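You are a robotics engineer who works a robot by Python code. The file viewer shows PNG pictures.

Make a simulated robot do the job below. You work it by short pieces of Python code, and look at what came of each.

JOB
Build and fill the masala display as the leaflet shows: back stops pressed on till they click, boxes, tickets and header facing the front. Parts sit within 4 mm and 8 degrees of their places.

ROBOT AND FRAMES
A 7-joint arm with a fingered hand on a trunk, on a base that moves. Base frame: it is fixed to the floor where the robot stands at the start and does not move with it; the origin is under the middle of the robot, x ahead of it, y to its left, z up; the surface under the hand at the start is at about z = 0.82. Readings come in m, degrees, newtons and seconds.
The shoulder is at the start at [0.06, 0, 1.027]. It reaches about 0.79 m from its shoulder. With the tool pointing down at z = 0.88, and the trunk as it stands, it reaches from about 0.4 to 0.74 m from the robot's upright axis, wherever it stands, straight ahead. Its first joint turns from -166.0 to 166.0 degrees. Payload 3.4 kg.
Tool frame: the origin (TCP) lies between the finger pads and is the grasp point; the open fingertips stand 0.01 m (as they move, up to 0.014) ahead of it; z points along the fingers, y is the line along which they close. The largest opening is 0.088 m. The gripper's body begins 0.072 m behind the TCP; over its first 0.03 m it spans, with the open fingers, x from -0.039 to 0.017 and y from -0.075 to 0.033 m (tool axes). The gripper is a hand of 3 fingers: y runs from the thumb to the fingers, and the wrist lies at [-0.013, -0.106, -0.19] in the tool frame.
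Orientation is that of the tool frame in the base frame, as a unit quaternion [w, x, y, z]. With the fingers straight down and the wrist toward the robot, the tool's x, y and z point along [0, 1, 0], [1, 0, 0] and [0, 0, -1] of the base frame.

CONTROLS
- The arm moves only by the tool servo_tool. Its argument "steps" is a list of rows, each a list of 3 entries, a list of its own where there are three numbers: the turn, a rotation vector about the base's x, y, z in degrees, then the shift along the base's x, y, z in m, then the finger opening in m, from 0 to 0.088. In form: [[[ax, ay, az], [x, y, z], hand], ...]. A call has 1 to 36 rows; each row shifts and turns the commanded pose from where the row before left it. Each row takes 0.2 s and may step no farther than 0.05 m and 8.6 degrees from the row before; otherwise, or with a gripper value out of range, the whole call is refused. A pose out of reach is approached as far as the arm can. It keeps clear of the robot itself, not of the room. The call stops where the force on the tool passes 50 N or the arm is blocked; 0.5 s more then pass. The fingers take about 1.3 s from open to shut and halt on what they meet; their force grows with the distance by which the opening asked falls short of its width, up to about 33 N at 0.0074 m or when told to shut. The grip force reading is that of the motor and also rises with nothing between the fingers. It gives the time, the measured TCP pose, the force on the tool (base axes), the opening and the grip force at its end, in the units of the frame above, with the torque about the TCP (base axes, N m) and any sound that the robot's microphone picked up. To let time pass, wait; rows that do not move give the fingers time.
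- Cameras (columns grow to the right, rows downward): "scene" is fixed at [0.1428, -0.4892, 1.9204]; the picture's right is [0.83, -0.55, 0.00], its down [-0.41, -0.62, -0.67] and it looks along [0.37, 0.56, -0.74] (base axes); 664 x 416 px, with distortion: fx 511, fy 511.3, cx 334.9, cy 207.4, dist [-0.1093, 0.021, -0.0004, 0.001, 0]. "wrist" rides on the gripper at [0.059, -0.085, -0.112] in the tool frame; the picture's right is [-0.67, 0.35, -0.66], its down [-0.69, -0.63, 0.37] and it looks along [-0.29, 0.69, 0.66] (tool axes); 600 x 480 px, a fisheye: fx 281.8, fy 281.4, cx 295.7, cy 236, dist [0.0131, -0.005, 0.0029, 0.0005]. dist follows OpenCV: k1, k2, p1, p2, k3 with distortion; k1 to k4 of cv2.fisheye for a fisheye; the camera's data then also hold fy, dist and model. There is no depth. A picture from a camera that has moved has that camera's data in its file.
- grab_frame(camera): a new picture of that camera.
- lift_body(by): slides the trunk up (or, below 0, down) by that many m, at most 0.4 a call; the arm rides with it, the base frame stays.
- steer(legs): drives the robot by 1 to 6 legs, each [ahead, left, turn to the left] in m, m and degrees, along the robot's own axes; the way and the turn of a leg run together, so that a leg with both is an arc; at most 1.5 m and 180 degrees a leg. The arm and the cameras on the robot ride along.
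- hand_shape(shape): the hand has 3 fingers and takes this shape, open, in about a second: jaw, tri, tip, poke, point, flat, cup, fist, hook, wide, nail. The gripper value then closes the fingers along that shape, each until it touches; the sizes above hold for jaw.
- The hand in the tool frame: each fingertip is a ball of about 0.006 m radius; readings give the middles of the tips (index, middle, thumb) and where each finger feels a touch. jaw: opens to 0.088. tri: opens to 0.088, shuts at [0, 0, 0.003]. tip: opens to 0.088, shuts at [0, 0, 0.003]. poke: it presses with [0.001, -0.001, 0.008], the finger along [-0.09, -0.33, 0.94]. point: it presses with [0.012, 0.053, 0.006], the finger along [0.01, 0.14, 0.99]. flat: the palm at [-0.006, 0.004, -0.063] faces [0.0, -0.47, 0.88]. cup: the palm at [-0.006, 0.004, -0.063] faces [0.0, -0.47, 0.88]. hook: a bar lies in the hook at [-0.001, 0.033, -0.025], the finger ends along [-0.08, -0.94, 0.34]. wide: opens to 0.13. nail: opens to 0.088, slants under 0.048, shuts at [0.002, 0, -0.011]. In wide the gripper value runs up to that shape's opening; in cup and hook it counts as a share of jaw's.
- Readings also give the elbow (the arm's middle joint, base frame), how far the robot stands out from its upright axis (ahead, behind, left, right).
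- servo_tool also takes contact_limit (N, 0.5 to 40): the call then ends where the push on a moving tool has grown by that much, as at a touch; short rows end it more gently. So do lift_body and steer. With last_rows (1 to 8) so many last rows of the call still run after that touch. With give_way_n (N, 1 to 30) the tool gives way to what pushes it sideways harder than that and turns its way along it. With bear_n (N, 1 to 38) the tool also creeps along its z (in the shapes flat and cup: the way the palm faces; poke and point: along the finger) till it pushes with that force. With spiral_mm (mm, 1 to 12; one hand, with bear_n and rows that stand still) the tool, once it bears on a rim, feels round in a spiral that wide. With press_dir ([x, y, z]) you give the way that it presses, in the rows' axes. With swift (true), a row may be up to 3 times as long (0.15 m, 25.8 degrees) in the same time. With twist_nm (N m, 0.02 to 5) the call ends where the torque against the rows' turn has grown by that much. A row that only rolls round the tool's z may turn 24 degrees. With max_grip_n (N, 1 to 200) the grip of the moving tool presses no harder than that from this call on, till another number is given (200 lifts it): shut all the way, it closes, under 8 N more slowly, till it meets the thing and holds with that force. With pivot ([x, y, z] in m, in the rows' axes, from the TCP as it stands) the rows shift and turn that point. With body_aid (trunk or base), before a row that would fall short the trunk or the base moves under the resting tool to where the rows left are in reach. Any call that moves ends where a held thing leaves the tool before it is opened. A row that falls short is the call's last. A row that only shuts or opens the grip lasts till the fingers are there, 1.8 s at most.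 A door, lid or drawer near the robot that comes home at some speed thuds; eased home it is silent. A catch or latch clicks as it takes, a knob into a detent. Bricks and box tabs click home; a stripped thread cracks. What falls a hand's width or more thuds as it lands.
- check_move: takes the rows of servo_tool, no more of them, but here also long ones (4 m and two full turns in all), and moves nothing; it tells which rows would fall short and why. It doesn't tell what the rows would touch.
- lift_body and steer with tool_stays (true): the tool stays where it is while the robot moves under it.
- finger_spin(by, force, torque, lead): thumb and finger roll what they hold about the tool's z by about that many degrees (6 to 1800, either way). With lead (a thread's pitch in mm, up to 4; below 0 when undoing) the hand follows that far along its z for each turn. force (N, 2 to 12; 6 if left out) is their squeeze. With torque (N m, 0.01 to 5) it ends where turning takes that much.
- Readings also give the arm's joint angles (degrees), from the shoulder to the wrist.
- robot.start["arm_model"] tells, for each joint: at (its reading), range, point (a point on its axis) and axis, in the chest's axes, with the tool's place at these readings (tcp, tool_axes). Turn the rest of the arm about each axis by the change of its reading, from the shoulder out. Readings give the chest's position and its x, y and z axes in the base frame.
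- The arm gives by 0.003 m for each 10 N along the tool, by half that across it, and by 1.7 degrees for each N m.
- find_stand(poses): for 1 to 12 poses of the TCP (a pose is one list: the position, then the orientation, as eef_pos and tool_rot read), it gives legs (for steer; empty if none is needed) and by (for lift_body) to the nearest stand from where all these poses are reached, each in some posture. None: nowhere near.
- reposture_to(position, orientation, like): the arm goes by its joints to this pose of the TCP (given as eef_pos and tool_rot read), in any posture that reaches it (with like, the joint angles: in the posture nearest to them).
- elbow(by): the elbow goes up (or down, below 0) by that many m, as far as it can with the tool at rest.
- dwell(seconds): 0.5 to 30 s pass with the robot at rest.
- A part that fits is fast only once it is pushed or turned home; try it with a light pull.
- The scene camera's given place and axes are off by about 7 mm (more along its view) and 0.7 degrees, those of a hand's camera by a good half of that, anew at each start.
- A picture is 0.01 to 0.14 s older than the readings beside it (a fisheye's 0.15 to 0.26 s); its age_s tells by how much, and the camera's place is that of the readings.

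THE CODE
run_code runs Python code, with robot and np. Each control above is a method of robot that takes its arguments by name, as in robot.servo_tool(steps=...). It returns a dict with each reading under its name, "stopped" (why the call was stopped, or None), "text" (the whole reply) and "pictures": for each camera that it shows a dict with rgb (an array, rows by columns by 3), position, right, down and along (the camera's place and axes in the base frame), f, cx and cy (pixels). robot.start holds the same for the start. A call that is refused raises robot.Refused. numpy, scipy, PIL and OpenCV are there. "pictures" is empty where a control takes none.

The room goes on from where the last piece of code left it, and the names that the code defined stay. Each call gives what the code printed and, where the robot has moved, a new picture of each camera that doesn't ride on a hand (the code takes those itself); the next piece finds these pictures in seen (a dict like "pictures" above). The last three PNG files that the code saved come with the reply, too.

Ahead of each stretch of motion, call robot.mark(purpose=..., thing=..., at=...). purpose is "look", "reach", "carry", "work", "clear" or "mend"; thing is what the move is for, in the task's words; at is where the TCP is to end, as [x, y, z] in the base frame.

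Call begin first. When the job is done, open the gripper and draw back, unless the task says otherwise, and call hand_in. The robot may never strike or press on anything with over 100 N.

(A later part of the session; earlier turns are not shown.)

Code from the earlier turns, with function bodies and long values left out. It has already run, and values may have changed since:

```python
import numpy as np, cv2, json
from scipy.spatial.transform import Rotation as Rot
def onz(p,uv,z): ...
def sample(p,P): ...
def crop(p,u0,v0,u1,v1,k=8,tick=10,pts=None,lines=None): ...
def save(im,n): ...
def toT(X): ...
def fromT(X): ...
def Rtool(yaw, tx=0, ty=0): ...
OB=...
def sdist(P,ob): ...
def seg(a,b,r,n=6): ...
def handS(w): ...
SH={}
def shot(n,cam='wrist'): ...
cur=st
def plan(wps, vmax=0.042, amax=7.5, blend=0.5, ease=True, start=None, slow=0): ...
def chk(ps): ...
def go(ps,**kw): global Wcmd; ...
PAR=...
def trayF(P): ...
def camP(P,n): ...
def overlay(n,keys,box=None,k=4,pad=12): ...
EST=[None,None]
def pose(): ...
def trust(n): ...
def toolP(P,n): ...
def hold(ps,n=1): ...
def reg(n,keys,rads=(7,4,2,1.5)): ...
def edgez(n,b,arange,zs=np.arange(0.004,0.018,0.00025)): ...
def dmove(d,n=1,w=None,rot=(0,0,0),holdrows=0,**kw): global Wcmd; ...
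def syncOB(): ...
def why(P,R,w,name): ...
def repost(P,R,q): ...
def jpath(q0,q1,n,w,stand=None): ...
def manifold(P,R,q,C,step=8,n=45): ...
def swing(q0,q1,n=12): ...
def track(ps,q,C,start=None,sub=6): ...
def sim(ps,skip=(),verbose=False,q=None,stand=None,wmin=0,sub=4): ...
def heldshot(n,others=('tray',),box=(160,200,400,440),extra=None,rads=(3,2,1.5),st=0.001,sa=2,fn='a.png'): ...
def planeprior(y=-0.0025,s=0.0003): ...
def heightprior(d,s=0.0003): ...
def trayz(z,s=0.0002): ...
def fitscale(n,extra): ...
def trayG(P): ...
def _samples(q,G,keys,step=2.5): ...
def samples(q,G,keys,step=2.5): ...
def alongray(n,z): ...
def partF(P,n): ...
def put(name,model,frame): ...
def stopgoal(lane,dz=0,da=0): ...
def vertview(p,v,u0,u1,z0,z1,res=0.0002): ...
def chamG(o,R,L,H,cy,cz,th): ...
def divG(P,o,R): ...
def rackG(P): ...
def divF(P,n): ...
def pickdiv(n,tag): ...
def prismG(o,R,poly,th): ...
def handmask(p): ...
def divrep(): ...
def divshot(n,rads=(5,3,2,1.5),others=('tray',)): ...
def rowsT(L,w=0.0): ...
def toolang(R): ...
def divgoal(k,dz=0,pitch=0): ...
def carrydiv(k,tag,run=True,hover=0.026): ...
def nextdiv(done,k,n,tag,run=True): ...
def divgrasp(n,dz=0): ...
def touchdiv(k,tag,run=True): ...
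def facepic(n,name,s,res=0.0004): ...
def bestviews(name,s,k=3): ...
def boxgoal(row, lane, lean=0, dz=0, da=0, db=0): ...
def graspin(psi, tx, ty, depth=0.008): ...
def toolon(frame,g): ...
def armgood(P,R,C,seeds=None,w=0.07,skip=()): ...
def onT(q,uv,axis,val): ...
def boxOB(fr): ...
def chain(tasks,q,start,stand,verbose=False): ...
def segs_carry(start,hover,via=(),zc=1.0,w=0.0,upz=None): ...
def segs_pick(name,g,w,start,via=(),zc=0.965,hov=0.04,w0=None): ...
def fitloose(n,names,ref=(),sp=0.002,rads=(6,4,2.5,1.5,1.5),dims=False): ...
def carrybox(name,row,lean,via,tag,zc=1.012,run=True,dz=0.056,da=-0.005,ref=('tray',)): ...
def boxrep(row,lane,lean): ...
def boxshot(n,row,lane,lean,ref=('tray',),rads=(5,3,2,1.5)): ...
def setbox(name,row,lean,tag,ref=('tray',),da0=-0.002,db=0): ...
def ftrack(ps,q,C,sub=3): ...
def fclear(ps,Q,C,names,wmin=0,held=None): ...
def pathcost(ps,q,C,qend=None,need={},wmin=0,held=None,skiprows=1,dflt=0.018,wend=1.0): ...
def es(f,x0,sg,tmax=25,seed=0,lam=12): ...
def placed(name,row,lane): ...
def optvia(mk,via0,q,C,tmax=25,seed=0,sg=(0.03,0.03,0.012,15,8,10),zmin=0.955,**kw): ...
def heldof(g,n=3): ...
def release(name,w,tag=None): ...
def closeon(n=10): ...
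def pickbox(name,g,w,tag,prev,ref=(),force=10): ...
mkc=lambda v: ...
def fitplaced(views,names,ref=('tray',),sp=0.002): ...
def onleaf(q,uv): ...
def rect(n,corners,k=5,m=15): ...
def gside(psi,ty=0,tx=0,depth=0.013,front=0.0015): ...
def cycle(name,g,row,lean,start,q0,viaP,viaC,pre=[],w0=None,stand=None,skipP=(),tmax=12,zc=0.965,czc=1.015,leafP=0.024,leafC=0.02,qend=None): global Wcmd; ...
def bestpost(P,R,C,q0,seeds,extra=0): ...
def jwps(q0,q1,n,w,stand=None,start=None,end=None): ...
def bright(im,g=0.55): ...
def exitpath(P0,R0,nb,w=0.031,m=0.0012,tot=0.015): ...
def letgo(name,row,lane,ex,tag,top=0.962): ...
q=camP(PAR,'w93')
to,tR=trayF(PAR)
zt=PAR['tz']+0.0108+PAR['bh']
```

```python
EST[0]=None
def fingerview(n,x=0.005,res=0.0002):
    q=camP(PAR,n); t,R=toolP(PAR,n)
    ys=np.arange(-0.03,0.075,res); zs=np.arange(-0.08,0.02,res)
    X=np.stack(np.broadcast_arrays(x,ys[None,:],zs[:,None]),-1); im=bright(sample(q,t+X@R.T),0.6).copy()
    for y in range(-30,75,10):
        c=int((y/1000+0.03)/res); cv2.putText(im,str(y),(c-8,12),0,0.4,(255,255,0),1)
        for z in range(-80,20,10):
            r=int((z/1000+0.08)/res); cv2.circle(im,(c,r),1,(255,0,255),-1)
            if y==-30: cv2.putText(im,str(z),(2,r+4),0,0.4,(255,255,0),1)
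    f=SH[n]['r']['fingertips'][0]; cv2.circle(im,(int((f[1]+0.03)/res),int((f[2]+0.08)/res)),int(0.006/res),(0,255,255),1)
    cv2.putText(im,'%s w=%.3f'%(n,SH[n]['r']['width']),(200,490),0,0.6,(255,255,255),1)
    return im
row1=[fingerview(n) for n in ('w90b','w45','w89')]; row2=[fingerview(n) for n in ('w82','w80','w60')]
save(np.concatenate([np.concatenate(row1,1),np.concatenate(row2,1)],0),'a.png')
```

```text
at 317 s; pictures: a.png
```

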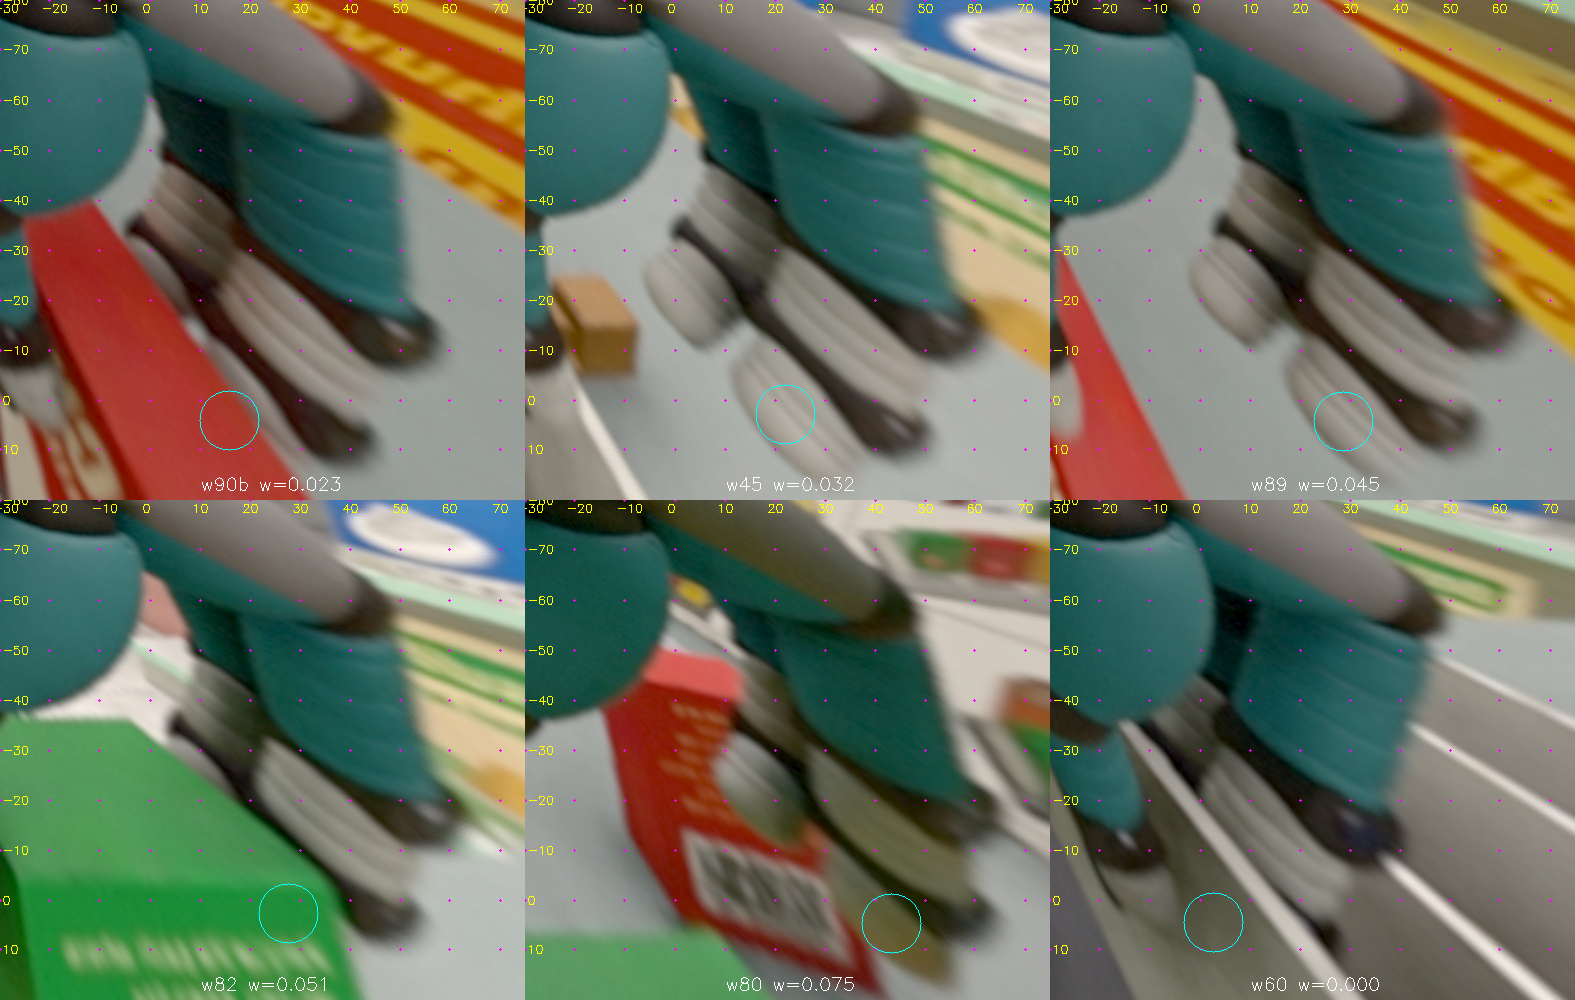

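```python
def handS(w):
    h=w/2+0.006; k=(0.05-h)
    dip=h+np.interp(w,[0,0.032,0.045,0.075,0.088],[0.010,0.011,0.0085,0.004,0.003]); dz=np.interp(w,[0,0.045,0.075,0.088],[-0.006,-0.009,-0.012,-0.013])
    pip=np.interp(w,[0,0.023,0.032,0.045,0.075,0.088],[0.024,0.034,0.039,0.042,0.048,0.052]); pz=np.interp(w,[0,0.045,0.075,0.088],[-0.025,-0.028,-0.032,-0.034])
    S=seg([0,-h,0.002],[0,-0.035+0.45*k,-0.04],0.0075)+seg([0,-0.035+0.45*k,-0.04],[0,-0.03,-0.075],0.014)+[np.array([0,-h-0.003,-0.010,0.0078])]
    for x in (0.005,-0.009):
        S+=[np.array([x,h,0.003,0.006]),np.array([x,(h+dip)/2,(0.003+dz)/2,0.0068])]+seg([x,dip,dz],[x,pip,pz],0.0078)+seg([x,pip,pz],[x,0.028,-0.066],0.009)
    S+=seg([-0.005,0.022,-0.07],[-0.011,-0.04,-0.11],0.022)+seg([-0.013,-0.06,-0.128],[-0.013,-0.106,-0.19],0.043)+[np.array([0.059,-0.085,-0.112,0.022])]
    return np.array(S)
PAR.update(R1px=-0.0266,R1py=-0.0017,R1pZa=np.radians(1.3),R2px=0.0011,R2py=-0.002,R2pZa=np.radians(1))
fitplaced(['w93'],['R1p','R2p'],sp=0.001)
save(overlay('w93',['R1p','R2p','p2'],(160,270,340,450),6),'a.png')
WP=0.076; Rp=Rtool(0,6,20); S=handS(WP); X=S[:,:3]@Rp.T; XT=np.array([toT(x) for x in X]); i=np.argmax(XT[:,0]+S[:,3]); print('lead',S[i],XT[i]); lead=XT[i]+[S[i,3],0,0]
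tipm=toT(Rp@np.array([-0.009,WP/2+0.006,0.003])); dipm=toT(Rp@np.array([-0.009,WP/2+0.010,-0.012])); print(tipm,dipm)
def pushpose(aface,h=0.011,b=-0.0017-0.004):
    return fromT([PAR['Tu']+aface-lead[0],PAR['Tv']+b-dipm[1],PAR['tz']+0.0105+h-tipm[2]]),Rp
A=pushpose(-0.0443); B=pushpose(-0.0298); P0,R0=pose(); print(toT(A[0]))
Wcmd=0.04
ps=plan([(np.r_[A[0][:2],0.938]+fromT([-0.002,0,0]),Rp,WP),(A[0]+[0,0,0.03],Rp,WP)],vmax=0.02,amax=4,blend=0.3)
p2=plan([(A[0],Rp,WP)],vmax=0.005,blend=0,ease=False,start=(A[0]+[0,0,0.03],Rp))
q=sim(ps+[(a,b,WP) for a,b,c in p2],verbose=True); sim([(B[0],Rp,WP)],q=q,skip=('R1p',)); chk(ps+[(a,b,WP) for a,b,c in p2])
```

```text
[('w93', 521, 0.14)]
R1px=-27.19(0.08)  R1py=-1.39(0.10)  R1pZa=1.67(0.27)  R2px=1.16(0.16)  R2py=-2.53(0.24)  R2pZa=0.95(0.67)
lead [-0.009   0.0479 -0.0121  0.0078] [ 0.0464 -0.0143  0.0129]
[ 0.0441 -0.009  -0.0016] [ 0.0465 -0.0143  0.0129]
[0.5316 0.0848 0.8439]
[0.605 0.078 0.958] [  33.   12.  -32.  143.   84.   61. -125.] 0.0001 [(0.027, 'R1p'), (0.038, 'R2p')]
[0.587 0.08  0.954] [  33.   11.  -33.  144.   81.   61. -124.] 0.0001 [(0.033, 'R1p'), (0.033, 'R2p')]
[0.57  0.081 0.949] [  34.   10.  -35.  145.   77.   60. -123.] 0.0001 [(0.028, 'R1p'), (0.03, 'R2p')]
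[0.553 0.083 0.944] [  35.   10.  -37.  146.   73.   59. -122.] 0.0008 [(0.022, 'R1p'), (0.032, 'R2p')]
[0.537 0.084 0.94 ] [  36.   10.  -38.  146.   69.   59. -122.] 0.0035 [(0.018, 'R1p'), (0.038, 'R2p')]
[0.53  0.085 0.927] [  37.   13.  -38.  146.   71.   60. -125.] 0.004 [(0.012, 'R1p'), (0.036, 'Y1p')]
[0.53  0.085 0.909] [  38.   18.  -36.  146.   75.   60. -130.] 0.0023 [(0.006, 'R1p'), (0.033, 'G1p')]
[0.531 0.085 0.892] [  39.   23.  -34.  146.   80.   61. -135.] 0.0002 [(0.004, 'R1p'), (0.028, 'G1p')]
[0.531 0.085 0.879] [  40.   27.  -33.  145.   83.   61. -139.] 0.0001 [(0.003, 'R1p'), (0.018, 'd3')]
[0.532 0.085 0.874] [  41.   28.  -32.  145.   85.   62. -140.] 0.0 [(0.003, 'R1p'), (0.015, 'd3')]
[0.532 0.085 0.87 ] [  41.   30.  -31.  145.   85.   62. -141.] 0.0 [(0.003, 'R1p'), (0.013, 'd3')]
[0.532 0.085 0.865] [  41.   31.  -31.  144.   86.   62. -142.] 0.0 [(0.003, 'R1p'), (0.011, 'railF')]
[0.532 0.085 0.861] [  42.   32.  -30.  144.   87.   62. -143.] 0.0 [(0.003, 'R1p'), (0.007, 'railF')]
[0.532 0.085 0.857] [  42.   33.  -30.  144.   88.   62. -144.] 0.0 [(0.003, 'R1p'), (0.003, 'railF')]
[0.532 0.085 0.853] [  42.   34.  -29.  143.   89.   63. -144.] 0.0 [(0.0, 'railF'), (0.003, 'R1p')]
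[0.532 0.085 0.848] [  43.   36.  -29.  143.   90.   63. -145.] 0.0 [(-0.001, 'railF'), (0.003, 'R1p')]
[0.532 0.085 0.844] [  43.   37.  -28.  142.   91.   63. -146.] 0.0 [(-0.001, 'railF'), (0.003, 'R1p')]
sim rows 17 err 0.004 q [  43.   37.  -28.  142.   91.   63. -146.] mast 0.114 lim j4 1 dq 5 min|q6| 59 min|q2| 10 clear [(-0.001, 'railF'), (0.003, 'R1p'), (0.006, 'tray'), (0.012, 'd3')]
sim rows 1 err 0.0001 q [  42.   37.  -27.  141.   92.   62. -144.] mast 0.114 lim j4 6 dq 2 min|q6| 62 min|q2| 37 clear [(0.006, 'tray'), (0.01, 'table'), (0.012, 'd2')]
check: every row is in reach
fingertips at the last pose, as now bent (base frame): [[0.505, 0.256, 0.845], [0.509, 0.244, 0.84], [0.456, 0.237, 0.839]]
at 317 s; pictures: scene, a.png
```

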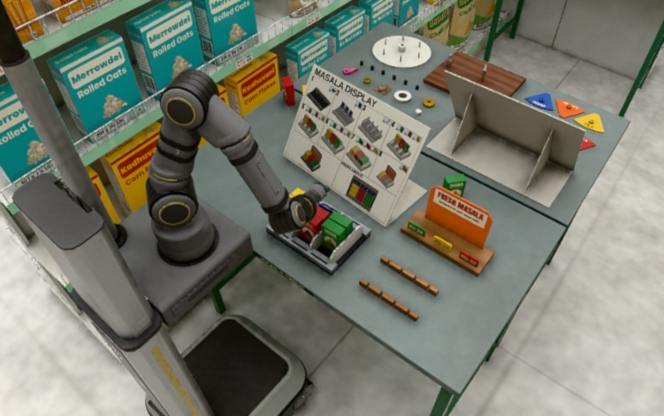

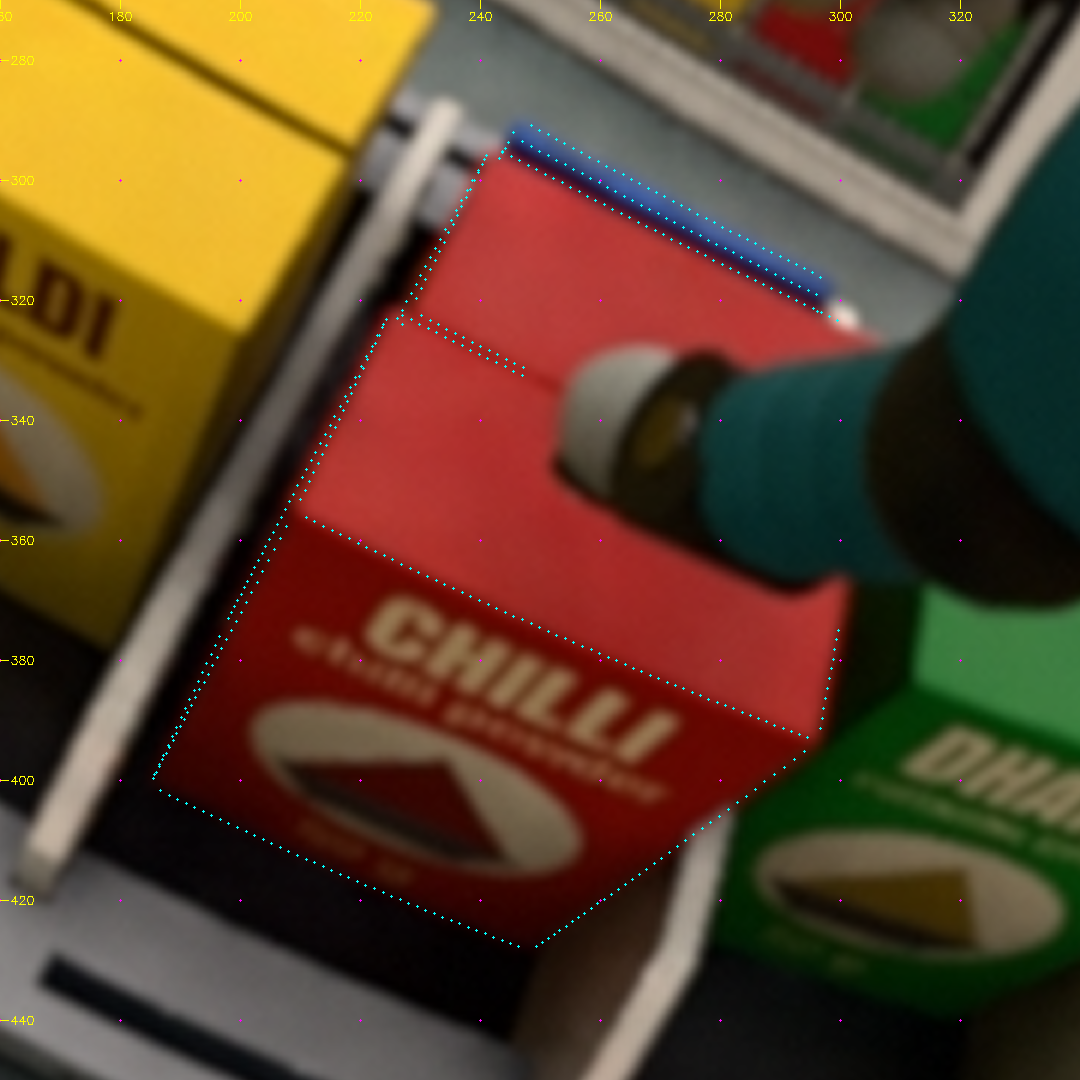

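```python
Rp=Rtool(0,5,24); X=S[:,:3]@Rp.T; XT=np.array([toT(x) for x in X]); i=np.argmax(XT[:,0]+S[:,3]); lead=XT[i]+[S[i,3],0,0]; print('lead',S[i])
tipm=toT(Rp@np.array([-0.009,WP/2+0.006,0.003])); dipm=toT(Rp@np.array([-0.009,WP/2+0.010,-0.012]))
def pushpose(aface,h=0.013,b=-0.0017-0.005):
    return fromT([PAR['Tu']+aface-lead[0],PAR['Tv']+b-dipm[1],PAR['tz']+0.0105+h-tipm[2]]),Rp
A=pushpose(-0.0465,0.026)
ps=plan([(np.r_[A[0][:2],0.94],Rp,WP),(A[0],Rp,WP)],vmax=0.02,amax=4,blend=0.3,slow=True)
q=sim(ps); pu=[pushpose(-0.041,0.018)+(WP,),pushpose(-0.037,0.014)+(WP,),pushpose(-0.0298,0.014)+(WP,)]; sim(pu,q=q,skip=('R1p',),verbose=True)
robot.mark(purpose='mend',thing='red boxes',at=list(A[0]))
go(hold(ps,2))
shot('w94'); reg('w94',['tray','Y1p']); trust('w94'); print(np.round(toT(pose()[0]-A[0])*1000,1),cur['fingertips'],cur.get('touch'))
save(bright(overlay('w94',['R1p','tray','Y1p'],(100,100,420,400),4),0.7),'a.png')
```

```text
lead [ 0.005   0.0479 -0.0121  0.0078]
sim rows 12 err 0.0002 q [  42.   34.  -31.  141.   84.   65. -138.] mast 0.114 lim j4 2 dq 5 min|q6| 62 min|q2| 11 clear [(0.004, 'railF'), (0.005, 'R1p'), (0.012, 'd3'), (0.027, 'G1p')]
[0.535 0.084 0.852] [  42.   36.  -29.  140.   86.   64. -139.] 0.0 [(0.003, 'railF'), (0.012, 'd3')]
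[0.539 0.084 0.848] [  42.   37.  -28.  139.   87.   64. -139.] 0.0 [(0.006, 'railF'), (0.009, 'tray')]
[0.546 0.084 0.848] [  42.   37.  -28.  139.   88.   64. -138.] 0.0 [(0.009, 'tray'), (0.011, 'd2')]
sim rows 3 err 0.0 q [  42.   37.  -28.  139.   88.   64. -138.] mast 0.114 lim j4 7 dq 2 min|q6| 64 min|q2| 36 clear [(0.003, 'railF'), (0.009, 'tray'), (0.011, 'd2'), (0.012, 'd3')]
t 319.6 stop None T [0.5307 0.0845 0.8611] F [-0.4, -0.3, 0.2] M [-0.02, 0.03, 0.01] w 0.0781 g 0.0 q [42.6, 34.8, -29.7, 140.1, 84.0, 64.8, -137.5]
    mean force: [-0.11, 0.06, -0.18] | joints allow a turn about the tool's z of: [10.0, -180.0]
   off aim mm [1.6 0.2 0.8] deg [-0.07 -0.65  0.07]
[('w94', 462, 0.16)]
w94_0=-0.05  w94_1=0.06  w94_2=0.01  w94_3=0.58  w94_4=0.85  w94_5=0.55
[3.  0.3 0.9] [[0.0046, 0.0439, 0.0039], [-0.009, 0.0435, 0.0036], [0.0005, -0.0449, 0.0023]] None
at 320 s; pictures: scene, a.png
```

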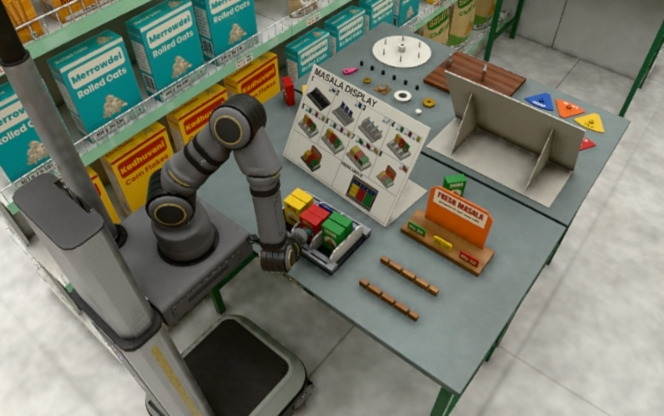

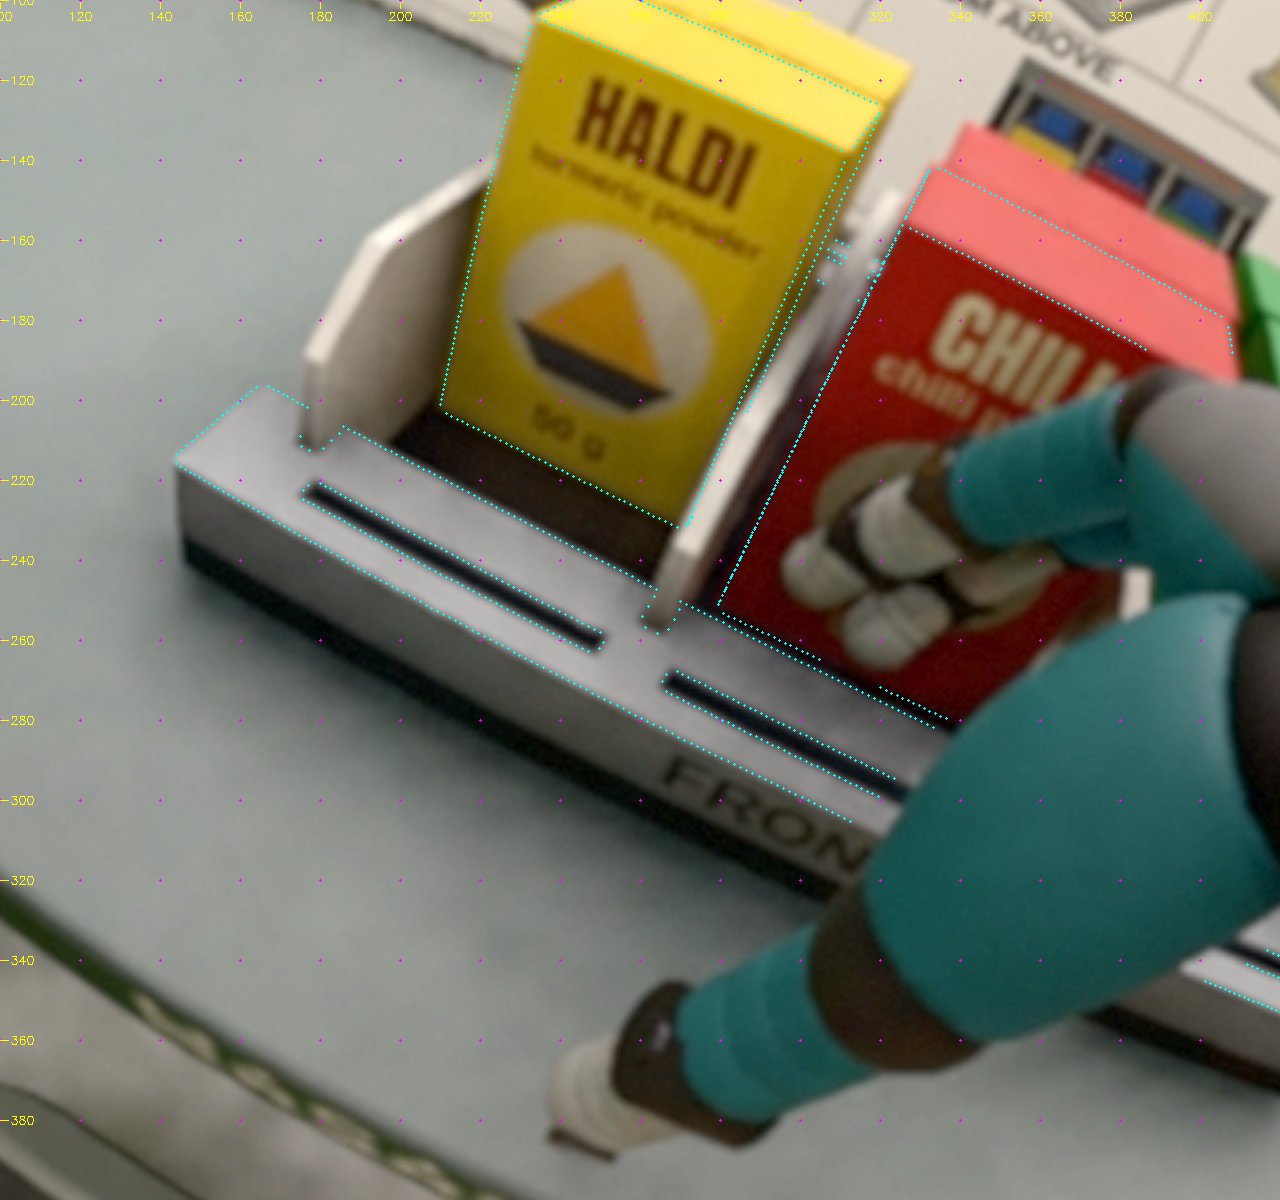

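```python
import inspect
print(pose())
print({k:v for k,v in cur.items() if k not in('pictures','text')} if isinstance(cur,dict) else cur)
```

```text
(array([0.481 , 0.2428, 0.8612]), array([[-0.2823,  0.9587, -0.0357],
       [ 0.8681,  0.2711,  0.4157],
       [ 0.4082,  0.0863, -0.9088]]))
{'stopped': None, 'time_s': 319.6, 'eef_pos': [0.4797, 0.2423, 0.8611], 'tool_rot': [-0.139, 0.582, 0.785, 0.161], 'contact_force': [-0.4, -0.3, 0.2], 'mean force': [-0.11, 0.06, -0.18], 'moment': [-0.02, 0.03, 0.01], 'width': 0.0781, 'grasp_force': 0.0, 'shape': 'jaw', 'fingertips': [[0.0046, 0.0439, 0.0039], [-0.009, 0.0435, 0.0036], [0.0005, -0.0449, 0.0023]], 'joint angles': [42.6, 34.8, -29.7, 140.1, 84.0, 64.8, -137.5], 'elbow': [0.4029, 0.2387, 1.3096], "joints allow a turn about the tool's z of": [10.0, -180.0], 'trunk travel left (down, up)': [-0.585, 0.005], 'robot x, y, heading': [0.1995, 0.3114, 17.7], 'stands out': [0.309, 0.271, 0.267, 0.293], 'chest position': [0.1959, 0.3109, 1.1106], 'chest axes': [[0.9531, 0.3027, 0.0006], [-0.3027, 0.9531, -0.0001], [-0.0006, -0.0001, 1.0]]}
at 320 s; pictures: none, as the robot has not moved
```

```python
pu=[pushpose(-0.041,0.018),pushpose(-0.037,0.014),pushpose(-0.0298,0.014)]
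for P,R in pu: print(np.round(toT(P),4))
print(np.round(toT(pose()[0]),4), lead, dipm, tipm)
ps=plan([(P,R,None) for P,R in pu],vmax=0.005,amax=3,blend=0.3)
sim(ps,skip=('R1p','R2p'),verbose=True)
print(list(OB.keys()))
save(SH['w94']['rgb'],'a.png') if False else None
```

```text
[0.5346 0.0843 0.8523]
[0.5386 0.0843 0.8483]
[0.5458 0.0843 0.8483]
[0.5321 0.0846 0.8612] [ 0.0545 -0.002   0.0168] [ 0.0468 -0.0148  0.0111] [ 0.0441 -0.0086 -0.0029]
[0.533 0.085 0.859] [  43.   35.  -30.  141.   84.   65. -138.] 0.0 [(0.004, 'railF'), (0.012, 'd3')]
[0.534 0.084 0.854] [  43.   36.  -29.  140.   85.   64. -139.] 0.0 [(0.003, 'railF'), (0.012, 'd3')]
[0.537 0.084 0.85 ] [  43.   37.  -28.  140.   86.   64. -139.] 0.0 [(0.005, 'railF'), (0.011, 'tray')]
[0.541 0.084 0.848] [  42.   37.  -28.  139.   87.   64. -139.] 0.0 [(0.009, 'railF'), (0.009, 'tray')]
[0.544 0.084 0.848] [  42.   37.  -28.  139.   87.   64. -138.] 0.0 [(0.009, 'tray'), (0.011, 'd2')]
[0.546 0.084 0.848] [  42.   37.  -27.  139.   88.   63. -138.] 0.0 [(0.009, 'tray'), (0.011, 'd2')]
sim rows 6 err 0.0 q [  42.   37.  -27.  139.   88.   63. -138.] mast 0.114 lim j4 6 dq 1 min|q6| 63 min|q2| 35 clear [(0.003, 'railF'), (0.009, 'tray'), (0.011, 'd2'), (0.012, 'd3')]
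['leaf', 'table', 'shelf', 'tray', 'R3', 'Y3', 'p1', 'railF', 'railB', 'p3', 'p2', 'd1', 'd2', 'd3', 'd4', 'R2p', 'Y2p', 'G2p', 'G1p', 'Y1p', 'R1p']
at 320 s; pictures: none, as the robot has not moved
```

```python
robot.mark(purpose='mend',thing='red boxes (middle and back row)',at=[float(x) for x in pu[-1][0]])
ps=plan([(P,R,None) for P,R in pu],vmax=0.0035,amax=3,blend=0.3)
r=go(hold(ps,2),contact_limit=4)
print(r['text'])
p=shot('w95'); reg('w95',['tray','Y1p'])
save(p['rgb'],'a.png'); save(bright(p['rgb']) if False else cv2.resize(p['rgb'],None,fx=2,fy=2,interpolation=cv2.INTER_CUBIC),'a.png')
```

```text
t 321.8 stop None T [0.5432 0.0837 0.8483] F [-1.0, -1.2, -0.3] M [0.01, -0.01, -0.03] w 0.0771 g 0.0 q [41.9, 37.8, -27.0, 138.1, 87.4, 63.5, -137.5]
    mean force: [-0.47, -0.3, -0.23] | touch: [-, [-0.0089, 0.0578, -0.0091], -] | joints allow a turn about the tool's z of: [20.0, -180.0]
   off aim mm [-2.6 -0.6  0. ] deg [0.23 0.14 0.08]
time_s: 321.8
eef_pos: [0.4918, 0.2453, 0.8483]
tool_rot: [-0.145, 0.583, 0.784, 0.157]
contact_force: [-1.0, -1.2, -0.3]
mean force: [-0.47, -0.3, -0.23]
moment: [0.01, -0.01, -0.03]
width: 0.0771
grasp_force: 0.0
shape: jaw
fingertips: [[0.0046, 0.0439, 0.0039], [-0.0093, 0.0449, 0.0028], [0.0005, -0.0449, 0.0023]]
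touch: [-, [-0.0089, 0.0578, -0.0091], -]
joint angles: [41.9, 37.8, -27.0, 138.1, 87.4, 63.5, -137.5]
elbow: [0.415, 0.2395, 1.2971]
joints allow a turn about the tool's z of: [20.0, -180.0]
trunk travel left (down, up): [-0.585, 0.005]
robot x, y, heading: [0.1995, 0.3114, 17.7]
stands out: [0.323, 0.271, 0.267, 0.293]
chest position: [0.1959, 0.3109, 1.1106]
chest axes: [[0.9531, 0.3027, 0.0006], [-0.3027, 0.9531, 0.0], [-0.0006, -0.0001, 1.0]]
[('w95', 513, 0.14)]
w95_0=-0.02  w95_1=0.14  w95_2=0.03  w95_3=0.15  w95_4=0.96  w95_5=-0.30
at 322 s; pictures: scene, a.png
```

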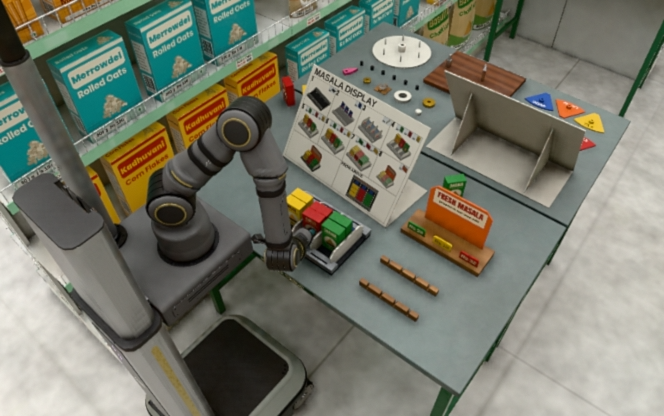

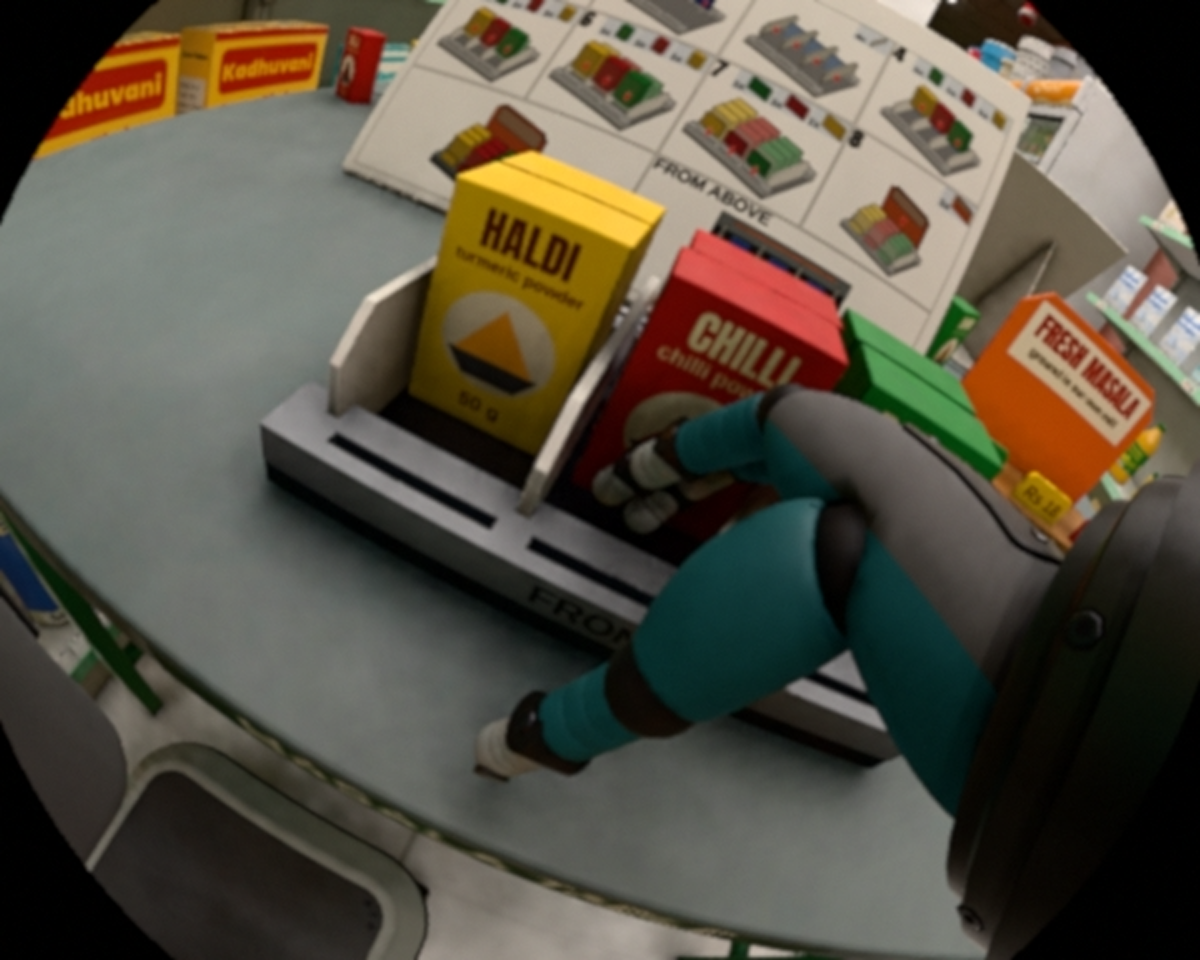

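```python
print({k:round(PAR[k],4) for k in PAR if k[:3] in('R1p','R2p')})
sv={k:PAR[k] for k in PAR if k[:3] in('R1p','R2p')}
for d in (0.005,0.008,0.011):
    PAR.update(sv); PAR['R1px']=sv['R1px']+d; PAR['R2px']=PAR['R1px']+0.028
    fitplaced(['w95'],['R1p','R2p'],ref=('tray','Y1p'),sp=0.004)
save(overlay('w95',['R1p','R2p','Y1p','tray']),'a.png')
```

```text
{'R2px': np.float64(0.0012), 'R2py': np.float64(-0.0025), 'R2pz': 0.0108, 'R2pZa': np.float64(0.0166), 'R2pYa': 0, 'R2pXa': 0, 'R1px': np.float64(-0.0272), 'R1py': np.float64(-0.0014), 'R1pz': 0.0108, 'R1pZa': np.float64(0.0292), 'R1pYa': 0, 'R1pXa': 0}
[('w95', 676, 0.15)]
R1px=-14.72(0.19)  R1py=-1.64(0.14)  R1pZa=3.94(0.56)  R2px=15.78(0.42)  R2py=-2.52(0.26)  R2pZa=4.07(1.09)
[('w95', 676, 0.15)]
R1px=-14.71(0.19)  R1py=-1.64(0.14)  R1pZa=3.93(0.56)  R2px=15.84(0.42)  R2py=-2.48(0.26)  R2pZa=3.91(1.09)
[('w95', 676, 0.15)]
R1px=-14.70(0.19)  R1py=-1.65(0.14)  R1pZa=3.93(0.56)  R2px=15.87(0.42)  R2py=-2.53(0.26)  R2pZa=4.04(1.09)
at 322 s; pictures: a.png
```

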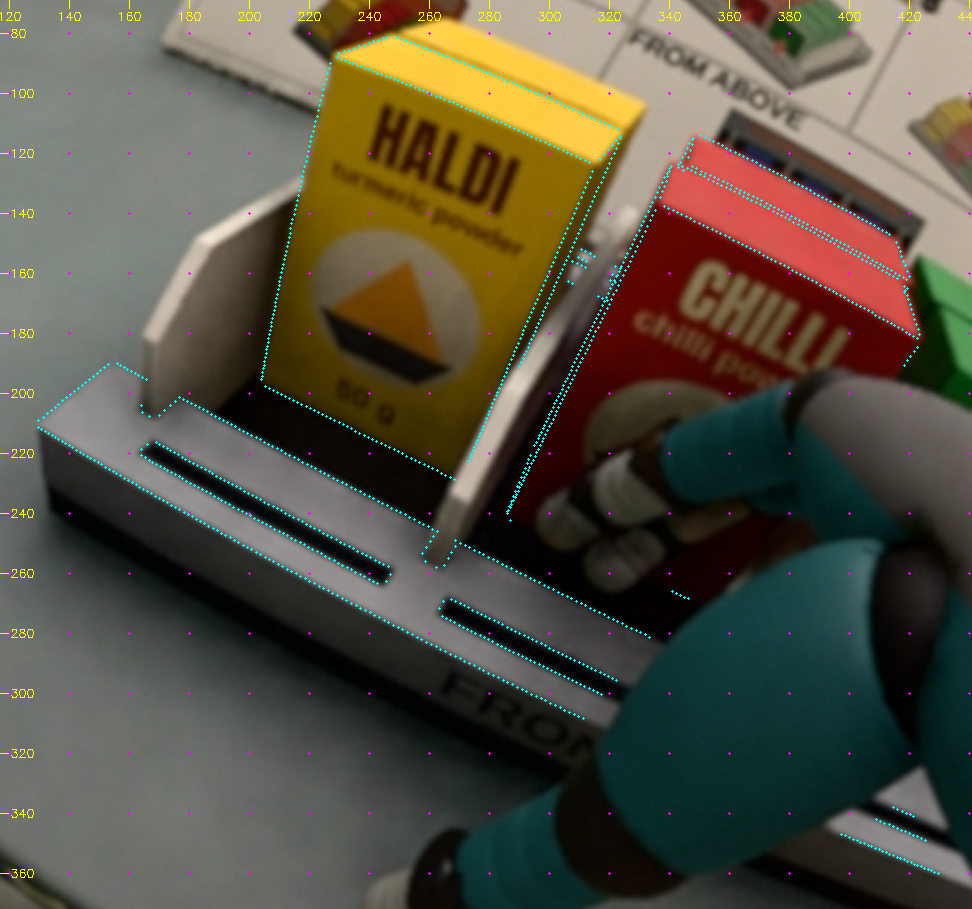

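```python
q=camP(PAR,'w95')
save(crop(q,325,100,440,200,9,10),'a.png')
P,R=pose()
for t in ([-0.0089,0.0578,-0.0091],[0.0046,0.0568,-0.008]):
    x=toT(P+R@np.array(t)); print(np.round((x-[PAR['Tu'],PAR['Tv'],PAR['tz']])*1000,1))
print({k:round(v,4) for k,v in PAR.items() if k[:2] in('p1','p2','p3')})
print(OB['p2'])
```

```text
[-30.1  -6.3  36.5]
[-31.    6.5  41. ]
{'p1x': 0.0342, 'p1y': np.float64(-0.0655), 'p1z': 0.0114, 'p1Za': np.float64(-0.0255), 'p1Ya': np.float64(-0.0047), 'p1Xa': np.float64(0.0074), 'p3x': np.float64(0.034), 'p3y': np.float64(0.0662), 'p3z': np.float64(0.0115), 'p3Za': np.float64(-0.0427), 'p3Ya': np.float64(0.0015), 'p3Xa': np.float64(0.0017), 'p2x': np.float64(0.0341), 'p2y': np.float64(-0.0), 'p2z': np.float64(0.0114), 'p2Za': np.float64(0.0), 'p2Ya': np.float64(0.0), 'p2Xa': np.float64(0.0)}
(array([0.6093, 0.2751, 0.8669]), array([[ 0.9523, -0.3051,  0.    ],
       [ 0.3051,  0.9523,  0.    ],
       [ 0.    ,  0.    ,  1.    ]]), array([0.0017, 0.0234, 0.0346]))
at 322 s; pictures: a.png
```

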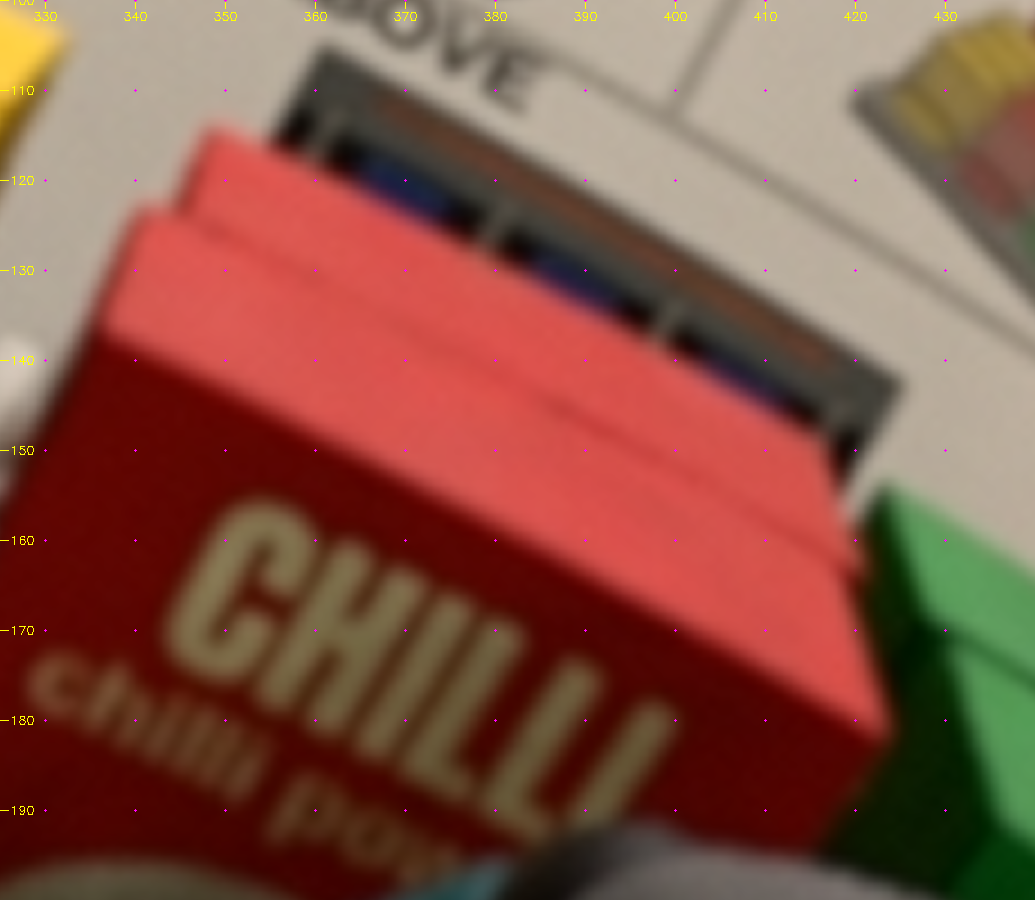

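```python
trust('w95'); P,R=pose()
K=P+R@np.array([-0.0089,0.0578,-0.0091])
dR=Rot.from_euler('z',-3.5,degrees=True).as_matrix()
R1=dR@R; K1=K+fromT([0.0019,0.0035,0]); P1=K1-R1@np.array([-0.0089,0.0578,-0.0091])
ps=plan([(P1,R1,None)],vmax=0.003,amax=2)
sim(ps,skip=('R1p','R2p'))
print(len(ps),np.round(toT(P),4),np.round(toT(P1),4))
r=go(hold(ps,2),contact_limit=4)
print(r['mean force'],r.get('touch'))
p=shot('w96'); reg('w96',['tray','Y1p'])
PAR['R1px']+=0.0015; PAR['R2px']=PAR['R1px']+0.028
fitplaced(['w96'],['R1p','R2p'],ref=('tray','Y1p'),sp=0.004)
save(overlay('w96',['R1p','R2p','Y1p','tray']),'a.png')
```

```text
sim rows 4 err 0.0 q [  42.   36.  -27.  142.   92.   62. -139.] mast 0.114 lim j4 5 dq 2 min|q6| 62 min|q2| 36 clear [(0.008, 'd3'), (0.008, 'tray'), (0.011, 'd2')]
4 [0.545  0.0845 0.8478] [0.5478 0.0914 0.8478]
t 323.2 stop None T [0.5481 0.0904 0.848 ] F [0.1, 0.4, -0.1] M [0.0, 0.04, -0.02] w 0.0774 g 0.1 q [41.7, 36.6, -26.2, 141.1, 91.8, 62.2, -138.5]
    mean force: [-0.52, -0.29, -0.09] | touch: [-, [-0.0092, 0.0584, -0.0096], -] | joints allow a turn about the tool's z of: [10.0, -190.0]
   off aim mm [ 0.2 -1.   0.2] deg [ 0.16 -0.1   0.06]
[-0.52, -0.29, -0.09] [None, [-0.0092, 0.0584, -0.0096], None]
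[('w96', 518, 0.16)]
w96_0=-0.13  w96_1=0.09  w96_2=-0.03  w96_3=1.41  w96_4=1.16  w96_5=-1.01
[('w96', 735, 0.17)]
R1px=-12.26(0.19)  R1py=-0.45(0.14)  R1pZa=3.44(0.46)  R2px=18.19(0.41)  R2py=-1.83(0.21)  R2pZa=3.97(1.00)
at 323 s; pictures: scene, a.png
```

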